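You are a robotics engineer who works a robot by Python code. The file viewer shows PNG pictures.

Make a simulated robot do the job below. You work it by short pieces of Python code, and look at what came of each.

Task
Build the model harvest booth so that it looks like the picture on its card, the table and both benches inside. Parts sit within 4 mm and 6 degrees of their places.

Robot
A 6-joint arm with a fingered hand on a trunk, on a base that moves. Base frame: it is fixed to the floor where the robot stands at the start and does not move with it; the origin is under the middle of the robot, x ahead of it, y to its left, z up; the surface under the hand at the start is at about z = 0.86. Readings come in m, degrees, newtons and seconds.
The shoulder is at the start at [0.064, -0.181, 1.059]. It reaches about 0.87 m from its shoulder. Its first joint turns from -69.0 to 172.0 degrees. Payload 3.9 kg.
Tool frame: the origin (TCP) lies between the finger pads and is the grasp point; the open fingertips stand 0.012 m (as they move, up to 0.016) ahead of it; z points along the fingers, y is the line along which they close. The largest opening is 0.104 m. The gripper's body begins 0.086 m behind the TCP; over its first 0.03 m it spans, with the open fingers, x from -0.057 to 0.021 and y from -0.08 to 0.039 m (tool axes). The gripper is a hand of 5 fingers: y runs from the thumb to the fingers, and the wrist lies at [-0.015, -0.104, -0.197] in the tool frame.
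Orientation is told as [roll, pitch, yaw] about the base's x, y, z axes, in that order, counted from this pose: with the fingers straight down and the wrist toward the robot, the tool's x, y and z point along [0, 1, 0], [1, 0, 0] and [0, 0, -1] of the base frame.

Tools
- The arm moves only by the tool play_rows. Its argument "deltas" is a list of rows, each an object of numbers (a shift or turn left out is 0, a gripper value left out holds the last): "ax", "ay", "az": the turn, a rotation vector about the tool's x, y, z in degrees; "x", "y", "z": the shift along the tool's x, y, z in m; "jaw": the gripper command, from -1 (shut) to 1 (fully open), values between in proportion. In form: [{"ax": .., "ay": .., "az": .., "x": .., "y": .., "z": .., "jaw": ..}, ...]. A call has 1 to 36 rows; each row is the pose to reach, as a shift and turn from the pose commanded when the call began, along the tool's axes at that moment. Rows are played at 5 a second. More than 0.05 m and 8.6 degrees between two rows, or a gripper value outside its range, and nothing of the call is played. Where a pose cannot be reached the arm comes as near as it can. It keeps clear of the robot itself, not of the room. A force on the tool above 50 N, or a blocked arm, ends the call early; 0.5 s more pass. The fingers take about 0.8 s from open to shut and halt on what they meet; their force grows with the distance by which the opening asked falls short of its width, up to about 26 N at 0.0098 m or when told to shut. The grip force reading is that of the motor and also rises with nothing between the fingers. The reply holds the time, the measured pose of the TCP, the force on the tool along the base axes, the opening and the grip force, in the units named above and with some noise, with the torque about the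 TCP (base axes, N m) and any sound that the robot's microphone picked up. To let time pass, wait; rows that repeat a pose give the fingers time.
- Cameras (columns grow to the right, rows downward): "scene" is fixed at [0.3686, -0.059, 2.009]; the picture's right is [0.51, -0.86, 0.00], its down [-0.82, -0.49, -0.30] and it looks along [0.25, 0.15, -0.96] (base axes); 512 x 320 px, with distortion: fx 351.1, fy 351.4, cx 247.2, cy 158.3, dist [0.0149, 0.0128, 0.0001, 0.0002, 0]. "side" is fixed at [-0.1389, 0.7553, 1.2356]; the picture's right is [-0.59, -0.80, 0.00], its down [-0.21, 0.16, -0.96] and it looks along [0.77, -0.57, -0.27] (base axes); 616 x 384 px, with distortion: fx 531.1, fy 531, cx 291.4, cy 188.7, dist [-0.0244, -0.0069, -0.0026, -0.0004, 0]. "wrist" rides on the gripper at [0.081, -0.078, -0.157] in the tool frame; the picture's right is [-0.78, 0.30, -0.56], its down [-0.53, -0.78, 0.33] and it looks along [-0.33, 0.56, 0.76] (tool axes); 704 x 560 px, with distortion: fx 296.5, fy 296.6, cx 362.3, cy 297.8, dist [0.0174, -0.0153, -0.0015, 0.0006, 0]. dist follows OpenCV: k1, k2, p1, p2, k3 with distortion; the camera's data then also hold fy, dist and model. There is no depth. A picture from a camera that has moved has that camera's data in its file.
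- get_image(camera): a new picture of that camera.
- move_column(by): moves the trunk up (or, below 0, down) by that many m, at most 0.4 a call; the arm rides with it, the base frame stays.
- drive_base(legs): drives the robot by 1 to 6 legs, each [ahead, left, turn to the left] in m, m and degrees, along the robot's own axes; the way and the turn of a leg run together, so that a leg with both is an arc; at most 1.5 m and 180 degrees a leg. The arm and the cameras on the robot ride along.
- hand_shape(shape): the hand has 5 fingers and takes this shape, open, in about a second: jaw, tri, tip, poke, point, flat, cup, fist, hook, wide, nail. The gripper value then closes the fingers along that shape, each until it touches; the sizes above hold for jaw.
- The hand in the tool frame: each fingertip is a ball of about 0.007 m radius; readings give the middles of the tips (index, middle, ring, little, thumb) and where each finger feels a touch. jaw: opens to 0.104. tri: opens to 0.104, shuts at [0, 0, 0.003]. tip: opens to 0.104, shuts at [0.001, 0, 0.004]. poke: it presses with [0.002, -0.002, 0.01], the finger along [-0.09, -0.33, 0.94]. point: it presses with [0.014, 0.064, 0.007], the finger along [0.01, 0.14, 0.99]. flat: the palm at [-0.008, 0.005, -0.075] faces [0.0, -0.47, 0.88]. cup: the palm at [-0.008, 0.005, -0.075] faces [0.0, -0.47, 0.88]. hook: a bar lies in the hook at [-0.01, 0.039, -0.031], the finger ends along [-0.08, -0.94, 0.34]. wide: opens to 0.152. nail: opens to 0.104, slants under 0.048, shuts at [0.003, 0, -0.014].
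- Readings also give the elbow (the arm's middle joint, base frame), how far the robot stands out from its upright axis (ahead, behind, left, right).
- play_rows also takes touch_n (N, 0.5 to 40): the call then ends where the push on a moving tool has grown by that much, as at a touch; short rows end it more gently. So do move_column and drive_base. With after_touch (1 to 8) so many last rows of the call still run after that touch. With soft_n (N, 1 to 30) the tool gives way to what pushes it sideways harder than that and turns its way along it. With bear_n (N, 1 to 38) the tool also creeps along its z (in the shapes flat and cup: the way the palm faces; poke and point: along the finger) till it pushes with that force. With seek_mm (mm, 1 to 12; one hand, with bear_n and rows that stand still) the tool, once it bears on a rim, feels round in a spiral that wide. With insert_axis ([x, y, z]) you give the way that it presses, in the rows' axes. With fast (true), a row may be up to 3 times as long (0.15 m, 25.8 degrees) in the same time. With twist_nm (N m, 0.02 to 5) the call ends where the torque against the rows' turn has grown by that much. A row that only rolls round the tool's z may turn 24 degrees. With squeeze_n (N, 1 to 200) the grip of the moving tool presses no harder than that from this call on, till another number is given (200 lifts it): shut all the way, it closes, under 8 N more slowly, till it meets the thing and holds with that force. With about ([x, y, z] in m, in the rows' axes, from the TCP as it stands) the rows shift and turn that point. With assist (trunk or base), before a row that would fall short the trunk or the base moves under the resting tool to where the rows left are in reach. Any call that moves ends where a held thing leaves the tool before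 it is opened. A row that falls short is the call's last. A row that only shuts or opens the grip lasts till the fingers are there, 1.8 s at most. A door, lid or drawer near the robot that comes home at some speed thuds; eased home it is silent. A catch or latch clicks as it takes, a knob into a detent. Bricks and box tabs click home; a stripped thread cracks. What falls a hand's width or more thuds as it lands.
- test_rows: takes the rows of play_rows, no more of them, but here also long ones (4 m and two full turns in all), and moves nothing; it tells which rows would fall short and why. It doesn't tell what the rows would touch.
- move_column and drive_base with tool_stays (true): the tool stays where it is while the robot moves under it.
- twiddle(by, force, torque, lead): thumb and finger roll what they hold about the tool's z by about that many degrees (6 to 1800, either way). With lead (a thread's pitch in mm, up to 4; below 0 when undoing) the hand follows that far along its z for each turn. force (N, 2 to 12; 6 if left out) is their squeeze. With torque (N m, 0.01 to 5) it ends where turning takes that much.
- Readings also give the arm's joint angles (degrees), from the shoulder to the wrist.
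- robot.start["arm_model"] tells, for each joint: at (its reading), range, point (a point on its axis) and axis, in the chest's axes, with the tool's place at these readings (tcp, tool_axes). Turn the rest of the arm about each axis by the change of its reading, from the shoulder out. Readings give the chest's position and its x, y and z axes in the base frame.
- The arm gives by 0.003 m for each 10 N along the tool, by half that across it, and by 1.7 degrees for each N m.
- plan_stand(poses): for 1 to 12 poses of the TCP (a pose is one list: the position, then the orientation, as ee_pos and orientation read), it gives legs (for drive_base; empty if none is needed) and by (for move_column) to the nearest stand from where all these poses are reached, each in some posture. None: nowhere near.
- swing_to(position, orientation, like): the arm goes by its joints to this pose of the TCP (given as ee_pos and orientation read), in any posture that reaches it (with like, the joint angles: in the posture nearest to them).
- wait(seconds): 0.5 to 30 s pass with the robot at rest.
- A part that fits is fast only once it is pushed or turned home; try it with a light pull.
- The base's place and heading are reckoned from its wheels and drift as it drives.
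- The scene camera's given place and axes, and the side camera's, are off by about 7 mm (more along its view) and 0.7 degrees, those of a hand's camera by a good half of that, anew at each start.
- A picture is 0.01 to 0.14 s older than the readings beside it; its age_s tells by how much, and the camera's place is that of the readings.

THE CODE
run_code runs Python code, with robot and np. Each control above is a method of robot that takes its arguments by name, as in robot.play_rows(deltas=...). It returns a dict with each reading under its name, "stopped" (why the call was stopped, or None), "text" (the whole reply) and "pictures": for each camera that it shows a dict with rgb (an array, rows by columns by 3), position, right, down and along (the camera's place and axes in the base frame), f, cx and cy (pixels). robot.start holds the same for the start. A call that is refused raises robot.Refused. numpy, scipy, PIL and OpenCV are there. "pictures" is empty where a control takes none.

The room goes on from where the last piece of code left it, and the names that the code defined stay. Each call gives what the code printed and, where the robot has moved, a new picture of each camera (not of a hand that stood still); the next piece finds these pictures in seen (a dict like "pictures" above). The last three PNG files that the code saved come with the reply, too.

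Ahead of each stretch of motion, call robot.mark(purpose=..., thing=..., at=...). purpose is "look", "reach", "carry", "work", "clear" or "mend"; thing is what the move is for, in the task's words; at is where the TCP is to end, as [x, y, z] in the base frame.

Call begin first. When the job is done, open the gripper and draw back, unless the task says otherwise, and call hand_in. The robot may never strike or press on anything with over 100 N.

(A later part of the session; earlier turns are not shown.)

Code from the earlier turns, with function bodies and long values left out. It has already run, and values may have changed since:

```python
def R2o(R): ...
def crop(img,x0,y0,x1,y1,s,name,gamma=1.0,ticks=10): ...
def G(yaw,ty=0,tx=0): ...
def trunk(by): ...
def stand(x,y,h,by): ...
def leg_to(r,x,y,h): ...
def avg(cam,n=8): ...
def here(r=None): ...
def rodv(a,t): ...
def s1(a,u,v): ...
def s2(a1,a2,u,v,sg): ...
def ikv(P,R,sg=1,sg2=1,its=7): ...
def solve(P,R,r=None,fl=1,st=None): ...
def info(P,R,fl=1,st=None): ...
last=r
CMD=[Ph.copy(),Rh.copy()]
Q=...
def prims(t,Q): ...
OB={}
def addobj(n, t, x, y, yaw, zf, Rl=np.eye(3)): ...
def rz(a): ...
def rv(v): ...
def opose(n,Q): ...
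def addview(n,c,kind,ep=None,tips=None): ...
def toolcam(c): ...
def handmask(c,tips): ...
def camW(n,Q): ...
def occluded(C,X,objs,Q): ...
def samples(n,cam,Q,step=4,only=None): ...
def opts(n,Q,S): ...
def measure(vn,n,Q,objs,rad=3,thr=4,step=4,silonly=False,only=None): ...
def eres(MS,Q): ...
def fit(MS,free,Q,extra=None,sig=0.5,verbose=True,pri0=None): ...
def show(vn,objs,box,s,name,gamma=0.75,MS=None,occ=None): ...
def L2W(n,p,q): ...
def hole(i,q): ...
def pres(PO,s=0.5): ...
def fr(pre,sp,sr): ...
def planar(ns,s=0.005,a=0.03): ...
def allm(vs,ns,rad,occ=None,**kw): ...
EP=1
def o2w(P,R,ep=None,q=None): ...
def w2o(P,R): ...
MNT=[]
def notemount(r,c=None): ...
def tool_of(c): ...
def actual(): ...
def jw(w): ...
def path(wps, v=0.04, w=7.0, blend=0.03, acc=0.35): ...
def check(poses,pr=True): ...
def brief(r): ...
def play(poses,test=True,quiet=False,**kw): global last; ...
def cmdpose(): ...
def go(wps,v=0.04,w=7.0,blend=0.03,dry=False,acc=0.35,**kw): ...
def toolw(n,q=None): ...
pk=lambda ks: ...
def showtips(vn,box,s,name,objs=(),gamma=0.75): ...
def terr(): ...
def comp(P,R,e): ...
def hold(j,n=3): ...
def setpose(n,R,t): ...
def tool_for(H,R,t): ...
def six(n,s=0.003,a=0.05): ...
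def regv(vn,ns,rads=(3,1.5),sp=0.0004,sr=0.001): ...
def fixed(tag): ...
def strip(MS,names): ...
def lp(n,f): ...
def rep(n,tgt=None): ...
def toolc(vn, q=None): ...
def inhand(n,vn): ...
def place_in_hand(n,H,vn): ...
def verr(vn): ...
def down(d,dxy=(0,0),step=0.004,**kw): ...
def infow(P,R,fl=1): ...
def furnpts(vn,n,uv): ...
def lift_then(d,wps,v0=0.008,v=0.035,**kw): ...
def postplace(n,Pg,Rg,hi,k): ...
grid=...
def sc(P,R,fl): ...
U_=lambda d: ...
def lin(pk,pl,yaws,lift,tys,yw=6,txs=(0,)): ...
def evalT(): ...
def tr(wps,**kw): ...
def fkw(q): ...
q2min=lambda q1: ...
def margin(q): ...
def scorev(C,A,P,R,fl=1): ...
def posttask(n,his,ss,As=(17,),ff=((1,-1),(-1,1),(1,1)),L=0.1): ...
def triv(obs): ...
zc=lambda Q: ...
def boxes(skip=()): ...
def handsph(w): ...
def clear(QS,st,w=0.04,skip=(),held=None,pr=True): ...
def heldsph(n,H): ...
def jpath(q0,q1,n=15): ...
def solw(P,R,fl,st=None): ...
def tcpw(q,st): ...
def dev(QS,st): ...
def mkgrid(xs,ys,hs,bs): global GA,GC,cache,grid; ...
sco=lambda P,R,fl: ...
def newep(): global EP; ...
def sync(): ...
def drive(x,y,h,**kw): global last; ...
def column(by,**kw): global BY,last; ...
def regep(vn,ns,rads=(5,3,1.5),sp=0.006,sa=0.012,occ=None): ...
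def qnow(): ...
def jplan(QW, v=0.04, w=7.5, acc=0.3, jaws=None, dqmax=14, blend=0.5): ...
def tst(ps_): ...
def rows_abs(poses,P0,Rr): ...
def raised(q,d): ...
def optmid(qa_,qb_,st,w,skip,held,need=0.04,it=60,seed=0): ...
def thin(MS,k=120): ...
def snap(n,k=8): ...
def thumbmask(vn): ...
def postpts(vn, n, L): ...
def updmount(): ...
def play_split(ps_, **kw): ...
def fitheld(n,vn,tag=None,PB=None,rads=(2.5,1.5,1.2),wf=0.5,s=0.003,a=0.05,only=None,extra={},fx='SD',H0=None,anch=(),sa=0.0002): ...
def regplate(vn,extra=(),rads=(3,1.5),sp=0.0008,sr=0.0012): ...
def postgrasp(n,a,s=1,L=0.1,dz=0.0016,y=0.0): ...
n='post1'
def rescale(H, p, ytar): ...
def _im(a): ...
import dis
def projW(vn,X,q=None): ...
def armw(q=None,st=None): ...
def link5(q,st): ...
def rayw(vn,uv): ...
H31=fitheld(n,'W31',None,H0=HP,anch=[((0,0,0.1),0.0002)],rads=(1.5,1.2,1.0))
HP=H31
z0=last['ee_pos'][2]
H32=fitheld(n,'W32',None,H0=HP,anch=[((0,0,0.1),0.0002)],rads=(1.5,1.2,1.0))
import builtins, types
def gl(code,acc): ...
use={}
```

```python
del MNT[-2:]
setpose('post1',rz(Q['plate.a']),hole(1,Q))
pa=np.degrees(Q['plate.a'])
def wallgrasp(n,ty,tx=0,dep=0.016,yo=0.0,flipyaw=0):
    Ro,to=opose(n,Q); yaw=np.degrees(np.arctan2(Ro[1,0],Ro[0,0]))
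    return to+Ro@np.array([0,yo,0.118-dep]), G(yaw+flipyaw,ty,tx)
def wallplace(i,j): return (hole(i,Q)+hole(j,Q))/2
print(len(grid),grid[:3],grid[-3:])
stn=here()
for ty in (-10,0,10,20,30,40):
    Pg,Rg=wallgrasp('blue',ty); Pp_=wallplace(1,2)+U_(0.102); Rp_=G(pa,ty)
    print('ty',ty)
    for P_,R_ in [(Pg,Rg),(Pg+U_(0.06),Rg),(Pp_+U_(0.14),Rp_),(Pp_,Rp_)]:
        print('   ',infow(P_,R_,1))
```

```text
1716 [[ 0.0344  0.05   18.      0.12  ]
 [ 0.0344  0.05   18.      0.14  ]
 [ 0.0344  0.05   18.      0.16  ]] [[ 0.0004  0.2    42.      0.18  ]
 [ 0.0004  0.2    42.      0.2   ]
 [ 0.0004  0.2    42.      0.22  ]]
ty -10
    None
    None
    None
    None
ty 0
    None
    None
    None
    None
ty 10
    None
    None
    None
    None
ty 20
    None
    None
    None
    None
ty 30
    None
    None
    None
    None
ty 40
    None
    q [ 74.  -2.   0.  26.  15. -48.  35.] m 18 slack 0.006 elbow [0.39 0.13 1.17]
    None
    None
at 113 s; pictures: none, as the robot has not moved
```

```python
mkgrid([0.0,0.015],np.arange(-0.03,0.22,0.015),np.arange(20,66,5),np.arange(0.0,0.27,0.02))
print(len(grid))
resu=[]
for fl in (1,-1):
  for ty in (-20,-10,0,10,15,20,25,30,35):
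    Pg,Rg=wallgrasp('blue',ty); Pp_=wallplace(1,2)+U_(0.102); Rp_=G(pa,ty)
    s_=np.min([sco(P_,R_,fl) for P_,R_ in [(Pg,Rg),(Pg+U_(0.05),Rg),(Pp_+U_(0.135),Rp_),(Pp_,Rp_)]],axis=0)
    i=np.argsort(-s_)[:3]
    print(fl,ty,[(np.round(grid[j],3).tolist(),round(s_[j],1)) for j in i],(s_>5).sum())
```

```text
4760
1 -20 [([0.021, 0.195, 45.0, 0.16], np.float64(9.0)), ([0.021, 0.195, 45.0, 0.14], np.float64(8.7)), ([0.022, 0.18, 45.0, 0.14], np.float64(7.3))] 9
1 -10 [([0.024, 0.165, 45.0, 0.16], np.float64(9.8)), ([0.022, 0.18, 45.0, 0.18], np.float64(7.9)), ([0.024, 0.165, 45.0, 0.18], np.float64(7.9))] 12
1 0 [([0.025, 0.15, 45.0, 0.18], np.float64(10.1)), ([0.026, 0.135, 45.0, 0.18], np.float64(9.8)), ([0.025, 0.15, 45.0, 0.2], np.float64(9.1))] 21
1 10 [([0.028, 0.12, 45.0, 0.18], np.float64(11.3)), ([0.031, 0.09, 40.0, 0.1], np.float64(10.8)), ([0.029, 0.105, 40.0, 0.14], np.float64(10.2))] 30
1 15 [([0.032, 0.075, 40.0, 0.1], np.float64(12.3)), ([0.031, 0.09, 40.0, 0.14], np.float64(11.2)), ([0.032, 0.075, 40.0, 0.12], np.float64(10.4))] 36
1 20 [([0.032, 0.075, 40.0, 0.12], np.float64(13.0)), ([0.032, 0.075, 40.0, 0.14], np.float64(11.8)), ([0.033, 0.06, 40.0, 0.12], np.float64(11.0))] 49
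1 25 [([0.033, 0.06, 40.0, 0.12], np.float64(12.9)), ([0.032, 0.075, 40.0, 0.16], np.float64(12.2)), ([0.033, 0.06, 40.0, 0.14], np.float64(12.1))] 47
1 30 [([0.033, 0.06, 40.0, 0.14], np.float64(14.7)), ([0.033, 0.06, 40.0, 0.12], np.float64(13.1)), ([0.035, 0.045, 40.0, 0.12], np.float64(12.1))] 59
1 35 [([0.035, 0.045, 40.0, 0.14], np.float64(15.4)), ([0.036, 0.03, 35.0, 0.08], np.float64(13.2)), ([0.035, 0.045, 40.0, 0.12], np.float64(12.5))] 76
-1 -20 [([0.024, 0.165, 40.0, 0.16], np.float64(2.6)), ([0.022, 0.18, 40.0, 0.16], np.float64(1.9)), ([0.024, 0.165, 40.0, 0.14], np.float64(1.1))] 0
-1 -10 [([0.026, 0.135, 40.0, 0.14], np.float64(5.6)), ([0.028, 0.12, 40.0, 0.12], np.float64(4.2)), ([0.025, 0.15, 40.0, 0.14], np.float64(4.0))] 1
-1 0 [([0.029, 0.105, 35.0, 0.12], np.float64(0.2)), ([0.029, 0.105, 35.0, 0.1], np.float64(-0.4)), ([0.031, 0.09, 40.0, 0.14], np.float64(-0.5))] 0
-1 10 [([0.036, 0.03, 40.0, 0.04], np.float64(-6.7)), ([0.035, 0.045, 40.0, 0.12], np.float64(-6.7)), ([0.036, 0.03, 40.0, 0.02], np.float64(-6.8))] 0
-1 15 [([0.038, 0.015, 40.0, 0.08], np.float64(-9.8)), ([0.038, 0.015, 40.0, 0.06], np.float64(-10.2)), ([0.038, 0.015, 40.0, 0.04], np.float64(-10.4))] 0
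-1 20 [([0.035, 0.045, 45.0, 0.18], np.float64(-12.1)), ([0.036, 0.03, 45.0, 0.14], np.float64(-13.4)), ([0.039, 0.0, 40.0, 0.08], np.float64(-13.5))] 0
-1 25 [([0.036, 0.03, 45.0, 0.14], np.float64(-8.1)), ([0.036, 0.03, 45.0, 0.16], np.float64(-8.2)), ([0.036, 0.03, 45.0, 0.18], np.float64(-8.3))] 0
-1 30 [([0.036, 0.03, 45.0, 0.16], np.float64(-2.8)), ([0.038, 0.015, 45.0, 0.18], np.float64(-4.3)), ([0.038, 0.015, 45.0, 0.16], np.float64(-4.5))] 0
-1 35 [([0.036, 0.03, 45.0, 0.16], np.float64(1.7)), ([0.036, 0.03, 45.0, 0.14], np.float64(0.2)), ([0.038, 0.015, 45.0, 0.18], np.float64(-0.5))] 0
at 113 s; pictures: none, as the robot has not moved
```

```python
mkgrid([0.0],np.arange(0.03,0.16,0.005),np.arange(36,50,1),[0.175])
for ty in (15,20,25,30):
    Pg,Rg=wallgrasp('blue',ty); Pp_=wallplace(1,2)+U_(0.102); Rp_=G(pa,ty)
    L_=[(Pg,Rg),(Pg+U_(0.05),Rg),(Pp_+U_(0.135),Rp_),(Pp_,Rp_)]
    s_=np.min([sco(P_,R_,1) for P_,R_ in L_],axis=0)
    i=np.argsort(-s_)[:3]
    print(ty,[(np.round(grid[j],3).tolist(),round(s_[j],1)) for j in i],(s_>10).sum())
    st_=stand(*grid[i[0]])
    for P_,R_ in L_: print('    ',info(*w2o(P_,R_),1,st_))
print(w2o(np.array([0.03,0.1,0]),np.eye(3)), [Q['E2'+k] for k in 'xya'])
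```

```text
15 [([0.029, 0.105, 44.0, 0.175], np.float64(12.5)), ([0.03, 0.1, 43.0, 0.175], np.float64(12.3)), ([0.029, 0.105, 43.0, 0.175], np.float64(12.2))] 13
     q [ 61.   5.   0.  46.  -8. -67.  41.] m 23 slack 0.030 elbow [0.41 0.17 1.1 ]
     q [ 64.   5.   0.  49.  -7. -73.  40.] m 24 slack 0.036 elbow [0.41 0.17 1.12]
     q [ 55.  72.   0.  45.  56. -79.   2.] m 36 slack 0.027 elbow [ 0.46 -0.17  1.21]
     q [ 26.  73.   0.  46.  76. -58.   2.] m 43 slack 0.029 elbow [ 0.44 -0.19  1.17]
20 [([0.031, 0.09, 43.0, 0.175], np.float64(13.7)), ([0.031, 0.085, 43.0, 0.175], np.float64(12.7)), ([0.031, 0.09, 42.0, 0.175], np.float64(12.4))] 14
     q [ 62.   4.   0.  45.  -5. -63.  42.] m 22 slack 0.028 elbow [0.41 0.15 1.1 ]
     q [ 65.   4.   0.  48.  -5. -69.  41.] m 23 slack 0.034 elbow [0.41 0.16 1.12]
     q [ 55.  71.   0.  45.  59. -79.   4.] m 36 slack 0.029 elbow [ 0.46 -0.19  1.21]
     q [ 30.  70.   0.  45.  77. -59.   2.] m 42 slack 0.027 elbow [ 0.44 -0.21  1.16]
25 [([0.032, 0.075, 42.0, 0.175], np.float64(12.5)), ([0.032, 0.075, 43.0, 0.175], np.float64(12.0)), ([0.032, 0.08, 43.0, 0.175], np.float64(11.8))] 10
     q [ 62.   3.   0.  43.  -2. -59.  44.] m 21 slack 0.025 elbow [0.41 0.14 1.1 ]
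     q [ 65.   3.   0.  47.  -2. -66.  43.] m 22 slack 0.031 elbow [0.41 0.14 1.12]
     q [ 55.  70.   0.  46.  64. -78.   7.] m 36 slack 0.031 elbow [ 0.46 -0.21  1.2 ]
     q [ 34.  68.   0.  44.  78. -60.   2.] m 41 slack 0.026 elbow [ 0.44 -0.22  1.16]
30 [([0.033, 0.06, 42.0, 0.175], np.float64(12.2)), ([0.034, 0.055, 42.0, 0.175], np.float64(10.9)), ([0.033, 0.065, 42.0, 0.175], np.float64(10.9))] 5
     q [ 62.   3.   0.  43.   1. -55.  45.] m 21 slack 0.024 elbow [0.41 0.12 1.1 ]
     q [ 64.   3.   0.  47.   1. -62.  45.] m 22 slack 0.032 elbow [0.41 0.13 1.11]
     q [ 49.  72.   0.  49.  72. -75.  10.] m 39 slack 0.035 elbow [ 0.45 -0.23  1.2 ]
     q [ 32.  69.   0.  44.  84. -60.   2.] m 41 slack 0.026 elbow [ 0.44 -0.24  1.16]
(array([0.0327, 0.0969, 0.    ]), array([[ 0.9999,  0.011 ,  0.    ],
       [-0.011 ,  0.9999,  0.    ],
       [ 0.    ,  0.    ,  1.    ]])) [-0.0016458265215234726, 0.010419616299663264, 0.011010574680535887]
at 113 s; pictures: none, as the robot has not moved
```

```python
SB=(0.031,0.09,43.0)
stB=stand(*SB,0.175)
Pg,Rg=wallgrasp('blue',20)
qpre=solw(Pg+U_(0.06),Rg,1,stB); print(qpre)
P0,R0_=o2w(*CMD)
print(P0,qnow(), tcpw(qpre,here()))
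Pa=P0+U_(0.002)
Pb=P0+np.array([-0.02,0,0.02]); Pc=P0+np.array([-0.035,0.005,0.07])
q_b=solw(Pb,R0_,1); q_c=solw(Pc,R0_,1); print(q_b,q_c)
out=jplan([qnow(),q_b,q_c,qpre],v=0.04,w=7.5,jaws=[jw(0.045),jw(0.045),jw(0.045),jw(0.04)])
print(type(out),len(out),len(out[0]))
ps_,QS=out
clear(QS,here(),0.045)
for p_ in ps_[::2]: print(o2w(p_[0],p_[1])[0],R2o(p_[1]),p_[2])
tst(ps_)
```

```text
[ 65.3453   4.257    0.      48.8676  -4.619  -70.6173  41.2261]
[ 0.8388 -0.0752  0.976 ] [ 37.5897  20.6728   0.      46.2698 -62.8487 -55.6038 168.4735] (array([0.7927, 0.2492, 1.0426]), array([[ 0.1094,  0.9925,  0.0539],
       [ 0.9275, -0.1214,  0.3535],
       [ 0.3574,  0.0113, -0.9339]]))
[ 33.1765  21.0163   0.      57.6592 -57.9502 -60.09   161.6115] [ 32.4852  21.4385   0.      68.9536 -53.0069 -66.1693 151.7976]
<class 'tuple'> 2 18
Traceback (most recent call last):
  File "code97", line 13, in <module>
    clear(QS,here(),0.045)
    ~~~~~^^^^^^^^^^^^^^^^^
  File "code53", line 30, in clear
    p,r,pp,aa=fk(q,True); P,R=o2w(c+A@p,A@r); W_=lambda x:o2w(c+A@x,A)[0]
              ~~^^^^^^^^
  File "code7", line 13, in fk
    Q=rod(a,np.radians(q[i]-qa[i])); R=Q@R; t=Q@(t-p)+p
                       ~^^^
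IndexError: tuple index out of range
at 113 s; pictures: none, as the robot has not moved
```

```python
QS,ps_=out
clear(QS,here(),0.045)
for p_ in ps_: print(o2w(p_[0],p_[1])[0],R2o(p_[1]),p_[2])
tst(ps_)
print(handsph(0.045))
```

```text
clear {'thumb': (0.008, 'yelF', 10), 'fing': (0.011, 'post1', 0), 'ring': (0.014, 'yelF', 10), 'forearm': (0.012, 'handleR', 0), 'wrist': (0.006, 'handleR', 0)}
[ 0.832  -0.0755  0.9837] [ 74.3066  -1.1222 -92.2147] -0.12195121951219512
[ 0.8192 -0.0747  1.0022] [ 74.3301  -1.1279 -92.2455] -0.12195121951219512
[ 0.8088 -0.069   1.0342] [ 73.1982  -1.3328 -91.8189] -0.12195121951219512
[ 0.8127 -0.0517  1.0329] [ 66.5418  -2.5465 -88.5956] -0.12848645689580412
[ 0.8189 -0.0329  1.0231] [ 60.1571  -3.4689 -84.5833] -0.13841975955008626
[ 0.8236 -0.0121  1.0149] [ 54.1591  -4.0104 -79.8404] -0.14593993402392486
[0.8267 0.0103 1.0085] [ 48.6204  -4.1768 -74.4956] -0.15333868137577816
[0.8284 0.034  1.0041] [ 43.5962  -4.0088 -68.6663] -0.16061398377979533
[0.8286 0.0585 1.0017] [ 39.1265  -3.5742 -62.4569] -0.16776135315166274
[0.8276 0.0836 1.0013] [ 35.2255  -2.9581 -55.949 ] -0.17478340930410363
[0.8252 0.1089 1.0028] [ 31.8838  -2.2539 -49.2052] -0.1816843064802934
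[0.8218 0.1342 1.0061] [ 29.0733  -1.5559 -42.2816] -0.1884618639463329
[0.8173 0.1592 1.0111] [ 26.7408  -0.9508 -35.2121] -0.19512696084756492
[0.8119 0.1837 1.0176] [ 24.8203  -0.5147 -28.0317] -0.20168430426736192
[0.8057 0.2077 1.0255] [ 23.2337  -0.3088 -20.7744] -0.20813702037121823
[0.7995 0.2288 1.0336] [ 22.0194  -0.3573 -14.1998] -0.2138615621588157
[0.795  0.2425 1.0395] [21.2888 -0.5233 -9.8068] -0.21763462004062467
[0.7927 0.2492 1.0426] [20.9392 -0.648  -7.6053] -0.2195121951219512
18 every row is in reach
[('thumb', (0, -0.0305, 0.003), 0.008), ('thumb', (0, -0.0395, -0.016), 0.01), ('thumb', (0, -0.041249999999999995, -0.05), 0.015), ('thumb', (0, -0.045, -0.085), 0.024), ('fing', (0.009, 0.0295, 0.004), 0.007), ('fing', (0.009, 0.041499999999999995, -0.011), 0.008), ('fing', (0.009, 0.049625, -0.03), 0.01), ('fing', (0.010799999999999999, 0.026, -0.075), 0.014), ('fing', (-0.009, 0.0295, 0.004), 0.007), ('fing', (-0.009, 0.041499999999999995, -0.011), 0.008), ('fing', (-0.009, 0.049625, -0.03), 0.01), ('fing', (-0.010799999999999999, 0.026, -0.075), 0.014), ('ring', (-0.028, 0.02, -0.024), 0.011), ('ring', (-0.046, 0.018, -0.036), 0.011), ('ring', (-0.03, -0.004, -0.05), 0.012), ('ring', (-0.043, 0.02, -0.075), 0.014), ('palm', (-0.016, -0.005, -0.1), 0.04), ('palm', (-0.016, -0.04, -0.12), 0.04), ('cam', array([ 0.0807, -0.0777, -0.1572]), 0.026), ('cam', (0.04, -0.08, -0.16), 0.015)]
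at 113 s; pictures: scene, wrist, side
```

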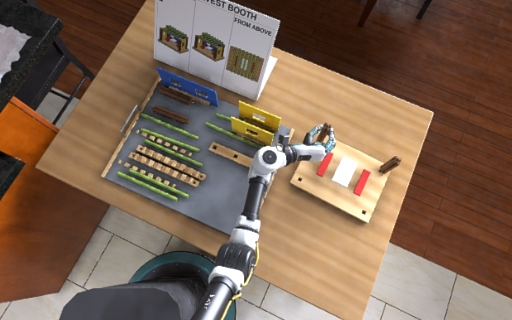

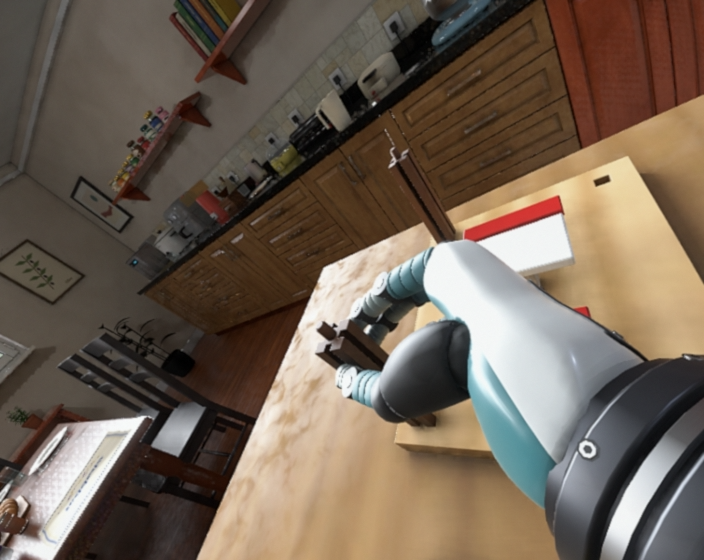

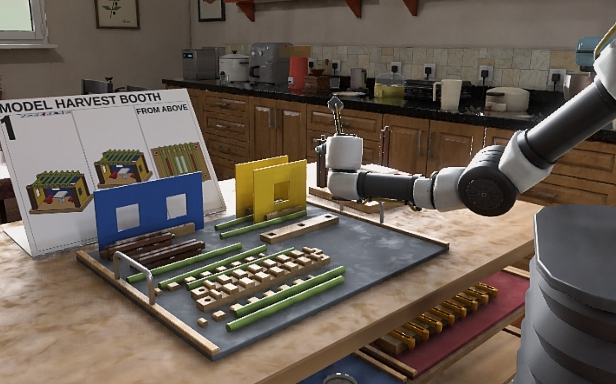

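```python
robot.mark(purpose="work",thing="post",at=[float(v) for v in CMD[0]-U_(0.002)])
z1=last['ee_pos'][2]
r=down(0.003,step=0.0015,touch_n=7)
print(z1-last['ee_pos'][2],last['ft_force'])
```

```text
{'stopped': None, 'clock': 113.4, 'ee_pos': [0.8394, -0.0882, 0.977], 'orientation': [74.4, -1.1, -91.9], 'ft_force': [0.7, -1.1, 4.3], 'torque': [0.0, -0.03, 0.0], 'gripper_width': 0.0142, 'grasp_force': 17.6}
fingertips: [[0.0093, 0.0138, 0.004], [-0.0078, 0.0145, 0.0034], [-0.0254, -0.0039, -0.0665], [-0.0372, -0.0049, -0.0713], [0.001, -0.0163, 0.0029]]
touch: [[0.0103, 0.0086, 0.0052], [-0.0075, 0.0093, 0.0028], -, -, [0.0009, -0.0127, 0.0034]]
joints allow a turn about the tool's z of: [30.0, -90.0]
0.0009000000000000119 [0.7, -1.1, 4.3]
at 113 s; pictures: scene, wrist, side
```

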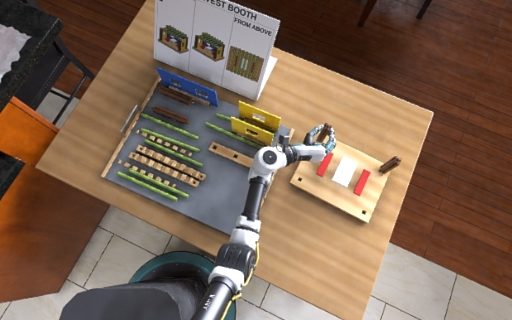

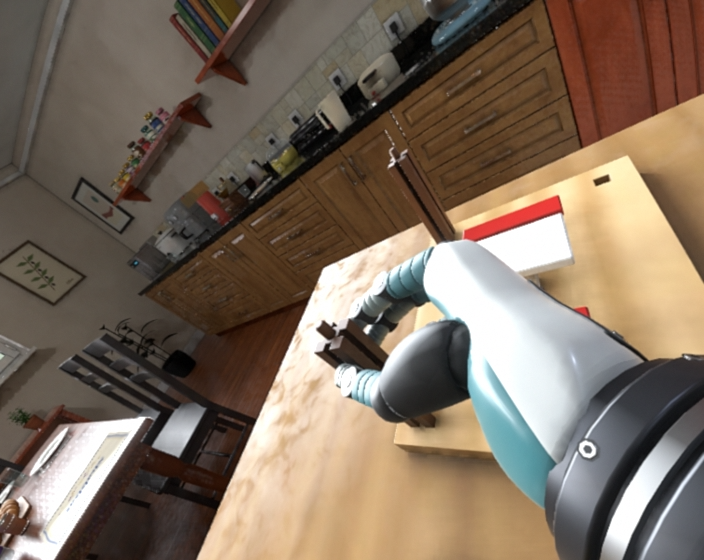

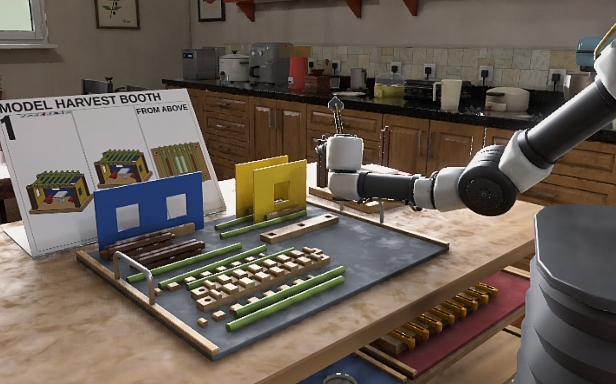

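```python
P0,Rr=o2w(*CMD)
Pa=P0+U_(0.0045)
qa_=solw(Pa,Rr,1)
q_b=solw(Pa+np.array([-0.02,0,0.018]),Rr,1); q_c=solw(Pa+np.array([-0.035,0.005,0.068]),Rr,1)
qm=raised((q_c+qpre)/2,0.055)
QS,ps_=jplan([qa_,q_b,q_c,qm,qpre],v=0.04,w=7.5,jaws=[jw(0.045),jw(0.045),jw(0.045),jw(0.04),jw(0.04)])
cl=clear(QS,here(),0.045)
pre=[(*w2o(Pa,Rr),-1),(*w2o(Pa,Rr),jw(0.045))]
allp=pre+list(ps_)
print([round(o2w(p_[0],p_[1])[0][2],3) for p_ in allp])
tst(allp)
print(cl)
```

```text
clear {'thumb': (0.013, 'post1', 0), 'fing': (0.011, 'post1', 3), 'ring': (0.024, 'post1', 4), 'forearm': (0.012, 'handleR', 0), 'wrist': (0.006, 'handleR', 0)}
[np.float64(0.977), np.float64(0.977), np.float64(0.985), np.float64(1.003), np.float64(1.034), np.float64(1.034), np.float64(1.029), np.float64(1.029), np.float64(1.031), np.float64(1.035), np.float64(1.039), np.float64(1.043), np.float64(1.044), np.float64(1.044), np.float64(1.043), np.float64(1.042), np.float64(1.042), np.float64(1.042), np.float64(1.043), np.float64(1.044)]
20 every row is in reach
{'thumb': (0.013, 'post1', 0), 'fing': (0.011, 'post1', 3), 'ring': (0.024, 'post1', 4), 'palm': (0.051, 'handleR', 0), 'cam': (0.09, 'yelN', 0), 'elbow': (0.073, 'tabletop', 1), 'forearm': (0.012, 'handleR', 0), 'wrist': (0.006, 'handleR', 0)}
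at 113 s; pictures: scene, wrist, side
```

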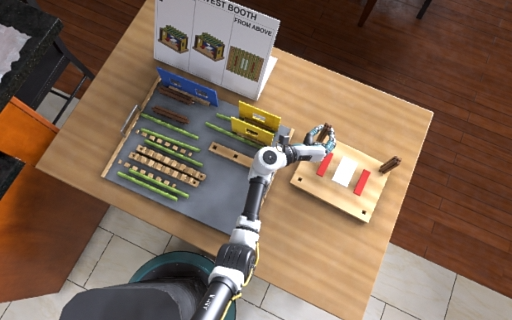

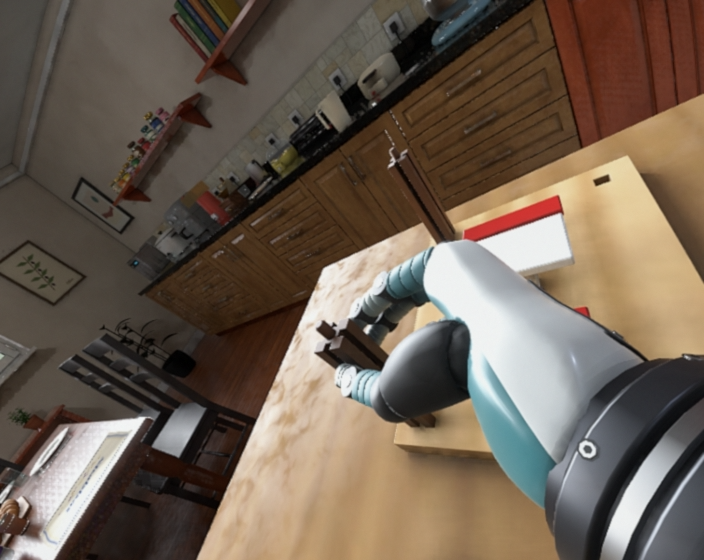

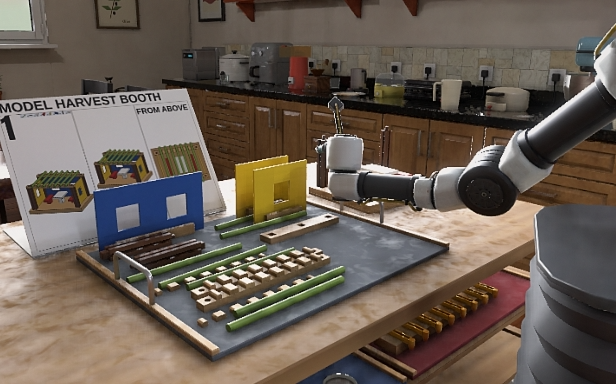

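```python
robot.mark(purpose="clear",thing="post",at=[float(v) for v in allp[4][0]])
r=play(allp)
print(last['stopped'])
if last['stopped'] is None:
    robot.mark(purpose="reach",thing="blue wall",at=[float(v) for v in w2o(Pg,Rg)[0]])
    drive(*SB); sync()
    snap('W33'); fixed('33')
    print(last['joint angles'],EP)
    show('W33',['blue','postA','postB','pole5'],(0,0,704,560),2,'a.png')
    show('D33',['plate','post1','post2','blue'],(60,60,460,300),3.5,'b.png')
```

```text
{'stopped': None, 'clock': 118.6, 'ee_pos': [0.7959, 0.2379, 1.0445], 'orientation': [20.9, -0.7, -7.5], 'ft_force': [0.1, 0.0, 0.9], 'torque': [0.0, 0.0, -0.03], 'gripper_width': 0.0406, 'grasp_force': 0.0}
fingertips: [[0.0089, 0.0265, 0.0042], [-0.0097, 0.0267, 0.0047], [-0.0248, -0.0067, -0.0561], [-0.0356, -0.0088, -0.0613], [0.0002, -0.0283, 0.002]]
joints allow a turn about the tool's z of: [30.0, -70.0]
None
drive None [0.0328, 0.0911, 42.8] [0.7733, 0.3891, 1.0451] [20.9, -0.6, 5.3]
[64.7, 4.2, 0.0, 51.1, -4.7, -72.1, 41.0] 3
Traceback (most recent call last):
  File "code101", line 10, in <module>
    show('D33',['plate','post1','post2','blue'],(60,60,460,300),3.5,'b.png')
    ~~~~^^^^^^^^^^^^^^^^^^^^^^^^^^^^^^^^^^^^^^^^^^^^^^^^^^^^^^^^^^^^^^^^^^^^
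  File "code21", line 155, in show
    x0,y0,x1,y1=box; cam=camW(vn,Q); im=crop(cam['rgb'],x0,y0,x1,y1,s,None,gamma,20 if s<6 else 10)
                                        ~~~~^^^^^^^^^^^^^^^^^^^^^^^^^^^^^^^^^^^^^^^^^^^^^^^^^^^^^^^
  File "code4", line 5, in crop
    im=np.array(Image.fromarray(a).resize(((x1-x0)*s,(y1-y0)*s),Image.BICUBIC))
                ~~~~~~~~~~~~~~~~~~~~~~~~~^^^^^^^^^^^^^^^^^^^^^^^^^^^^^^^^^^^^^
TypeError: 'float' object cannot be interpreted as an integer
at 121 s; pictures: scene, wrist, side, a.png
```

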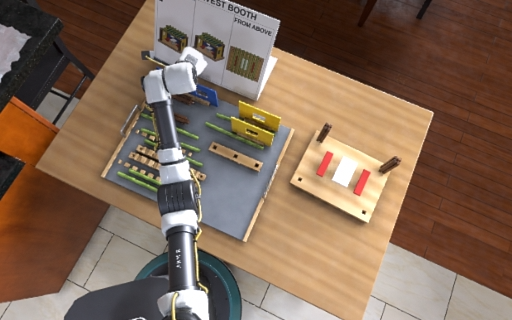

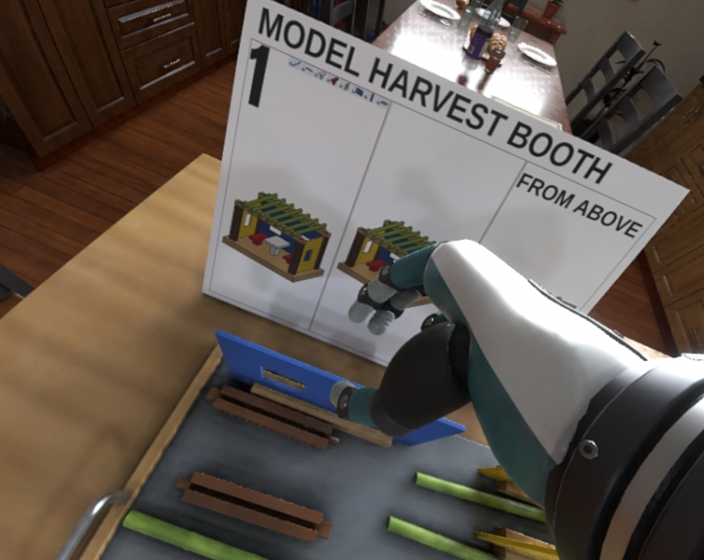

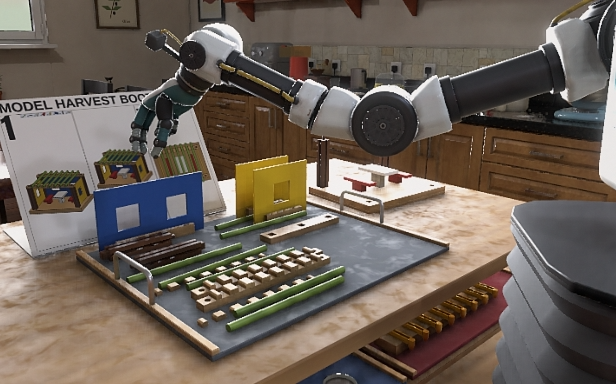

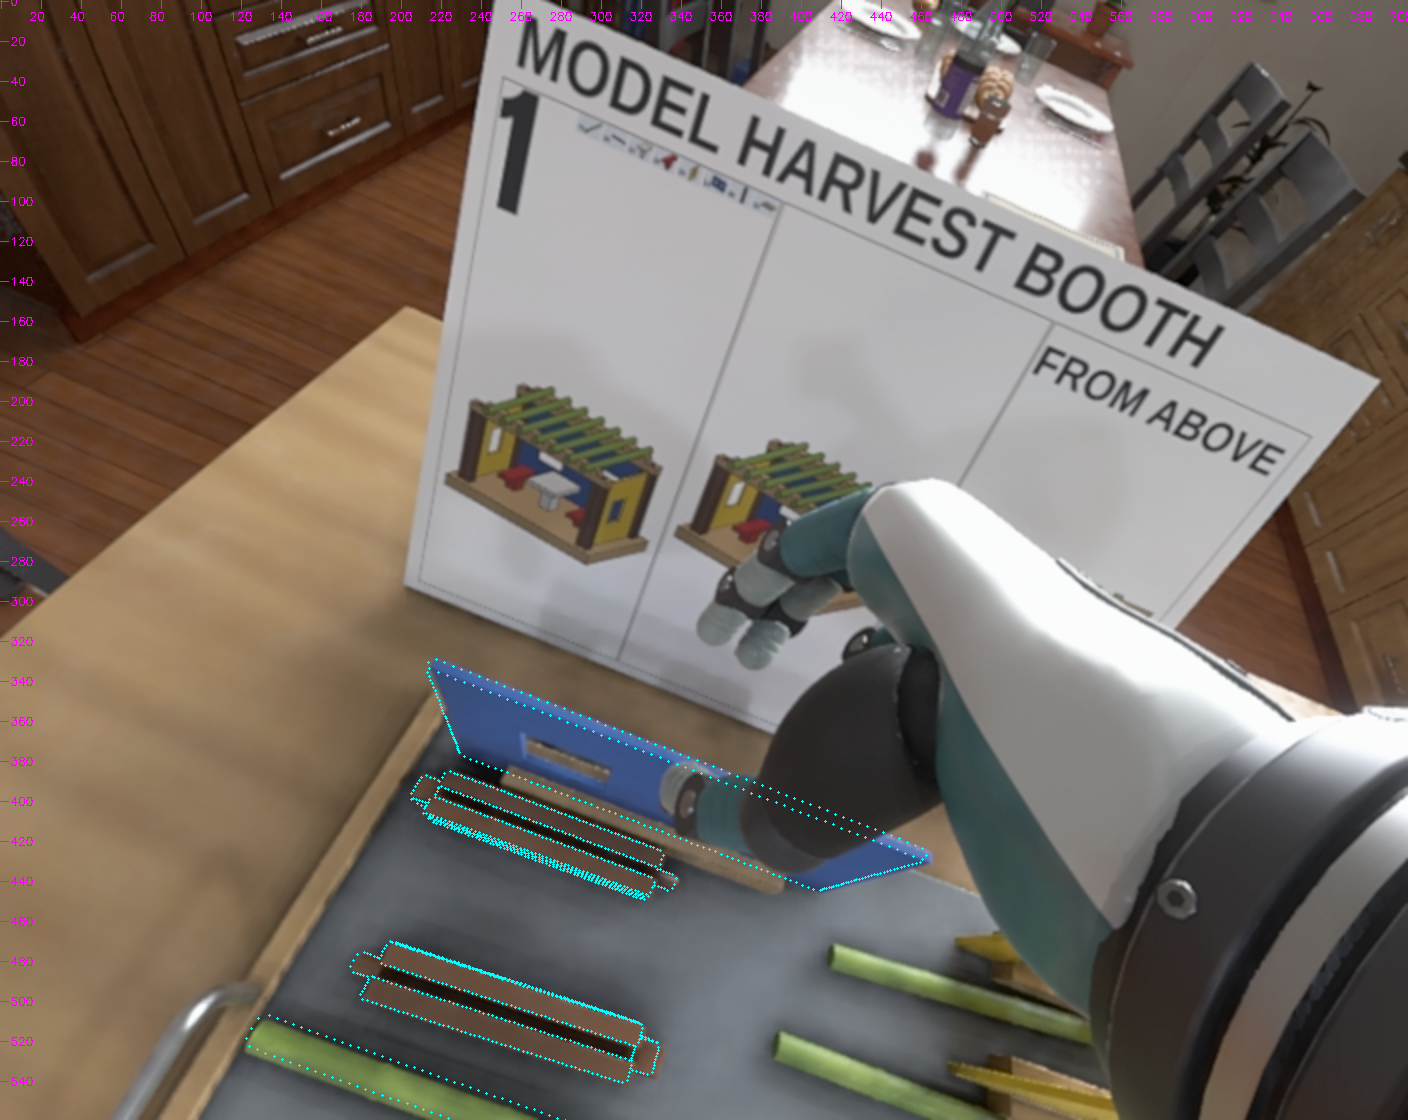

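```python
regep('W33',['blue','postA','postB'])
c_=avg('wrist',16)
crop(c_['rgb'],215,180,340,290,10,'a.png',0.8)
crop(c_['rgb'],280,50,400,115,11,'b.png',0.9)
show('W33',['blue','postA','postB'],(170,310,480,550),4,'c.png')
```

```text
W33 epoch 3 [-0.0001  0.0122  0.0144] reg [-0.     -0.     -0.0016 -0.0003  0.0004 -0.    ] 576 0.32
at 121 s; pictures: a.png, b.png, c.png
```

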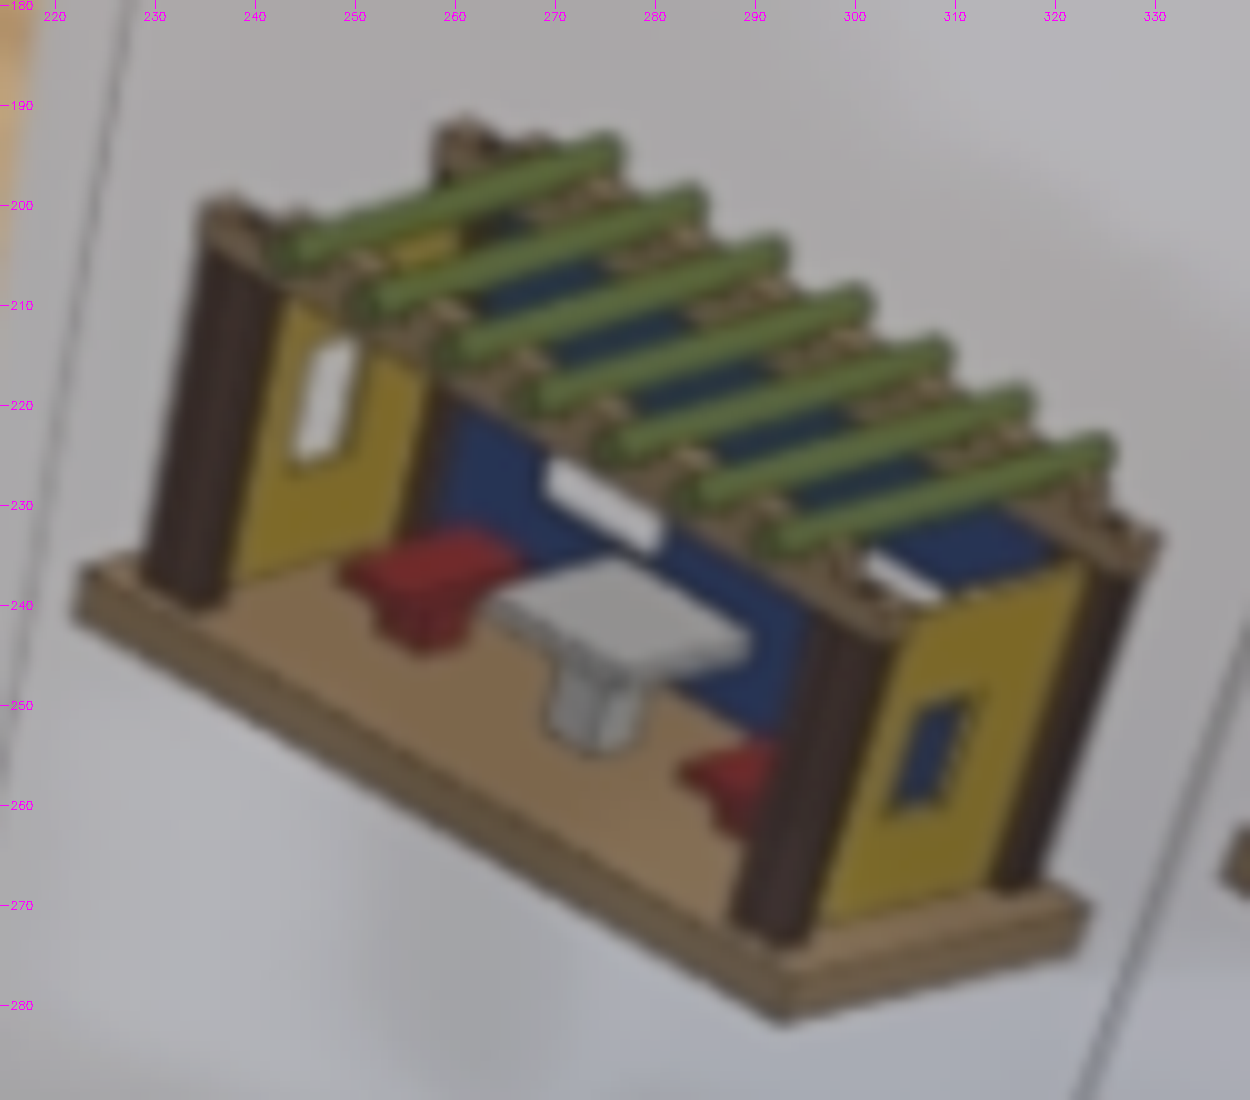

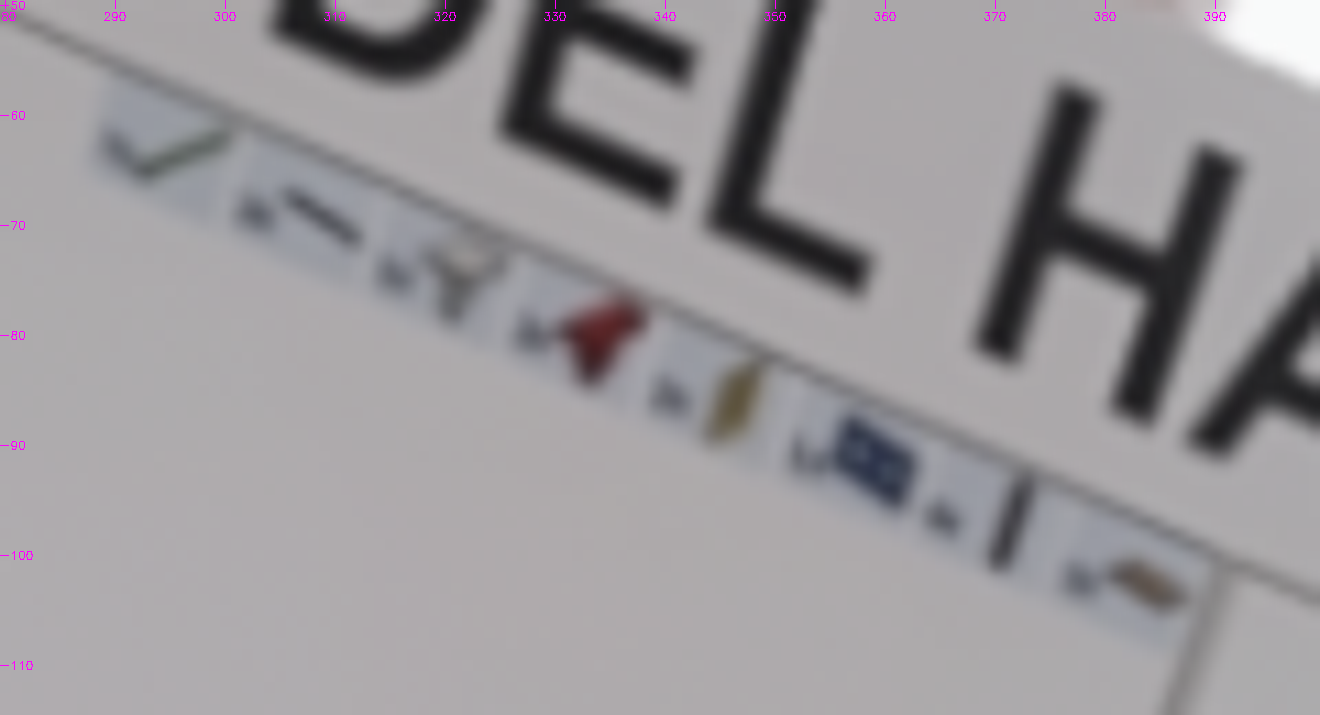

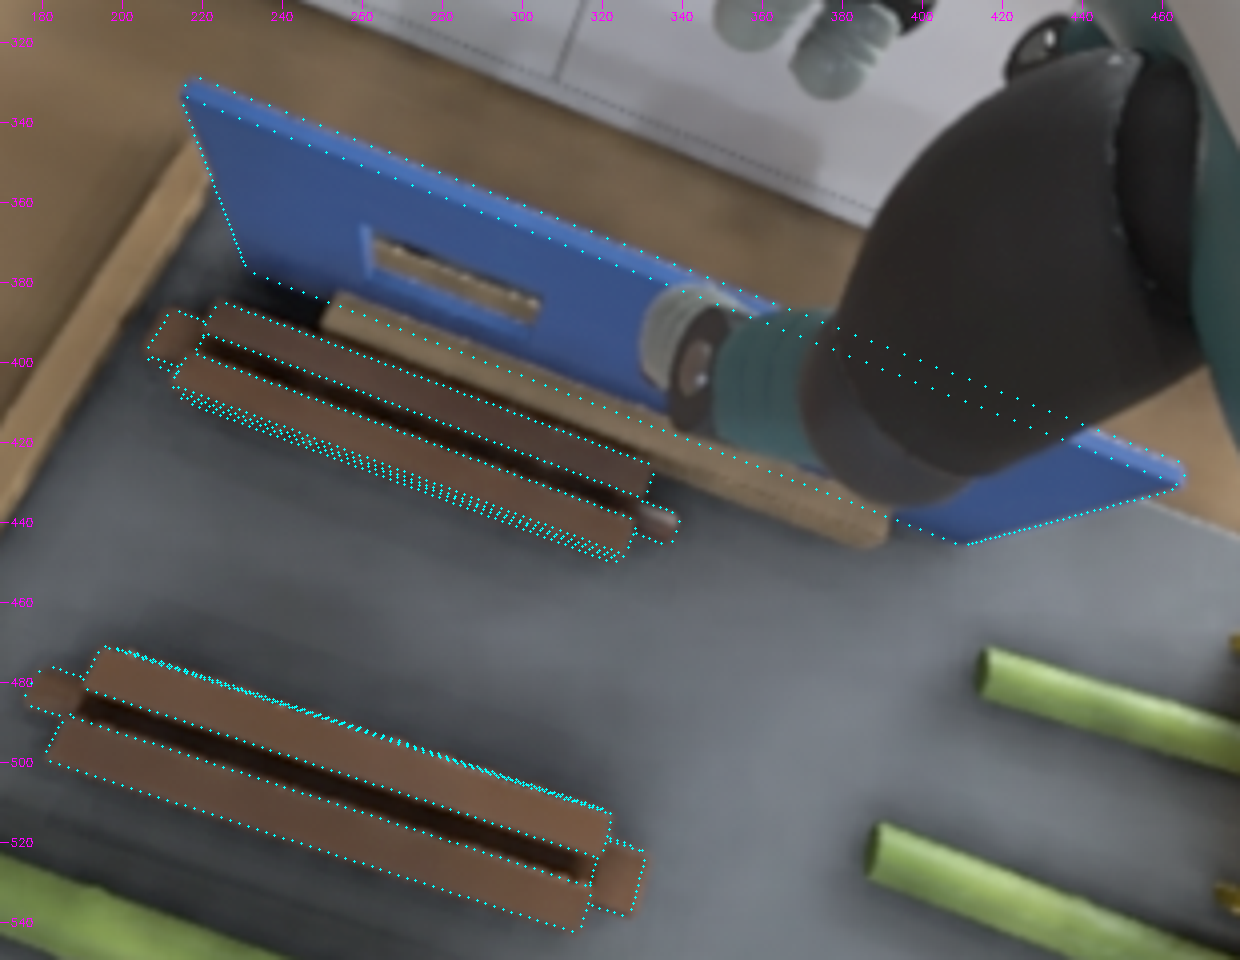

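```python
n='blue'
e=verr('W33'); print(e[0])
Pg,Rg=wallgrasp('blue',20,yo=-0.001)
Pg=Pg+Rg[:,1]*0.0005
Pc,Rc=comp(Pg,Rg,e)
robot.mark(purpose="reach",thing="blue wall",at=[float(v) for v in w2o(Pc,Rc)[0]])
ps_=go([(Pc+U_(0.03),Rc,jw(0.035)),(Pc,Rc,jw(0.025))],v=0.02,dry=True)
ps_=ps_+[(ps_[-1][0],ps_[-1][1],-1)]
r=play(ps_,squeeze_n=18)
snap('W34'); fixed('34')
thumbmask('W34')
regv('W34',['postA','postB'])
print(toolc('W34'),Pg)
show('W34',['blue','postA','postB'],(60,200,520,520),3,'a.png')
```

```text
[0.0007 0.0007 0.0006]
rows 6 margin 23 slack 0.029 elbow z 1.097 max dq 2 err 0.0000 end q [ 60.   4.   0.  46.  -5. -63.  42.]
{'stopped': None, 'clock': 123.4, 'ee_pos': [0.7719, 0.3865, 0.9699], 'orientation': [20.1, -0.1, 5.4], 'ft_force': [0.4, 0.3, 0.5], 'torque': [0.01, 0.0, -0.05], 'gripper_width': 0.0, 'grasp_force': 17.3}
fingertips: [[0.0089, 0.0065, 0.0037], [-0.008, 0.0054, 0.0037], [-0.0249, -0.0064, -0.0578], [-0.0358, -0.0084, -0.0644], [0.001, -0.0081, 0.0033]]
touch: [[0.0092, 0.0021, 0.004], [-0.0076, 0.0023, 0.0033], -, -, [0.0001, -0.0027, 0.0031]]
joints allow a turn about the tool's z of: [30.0, -60.0]
W34 reg [-0.0007 -0.0002 -0.0013 -0.0007  0.0004  0.0007] 571 0.33
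(array([0.7676, 0.4007, 0.9681]), array([[-0.1015,  0.9941, -0.0378],
       [ 0.9339,  0.1083,  0.3408],
       [ 0.3429, -0.0008, -0.9394]])) [0.7673 0.4003 0.9698]
at 123 s; pictures: scene, wrist, side, a.png
```

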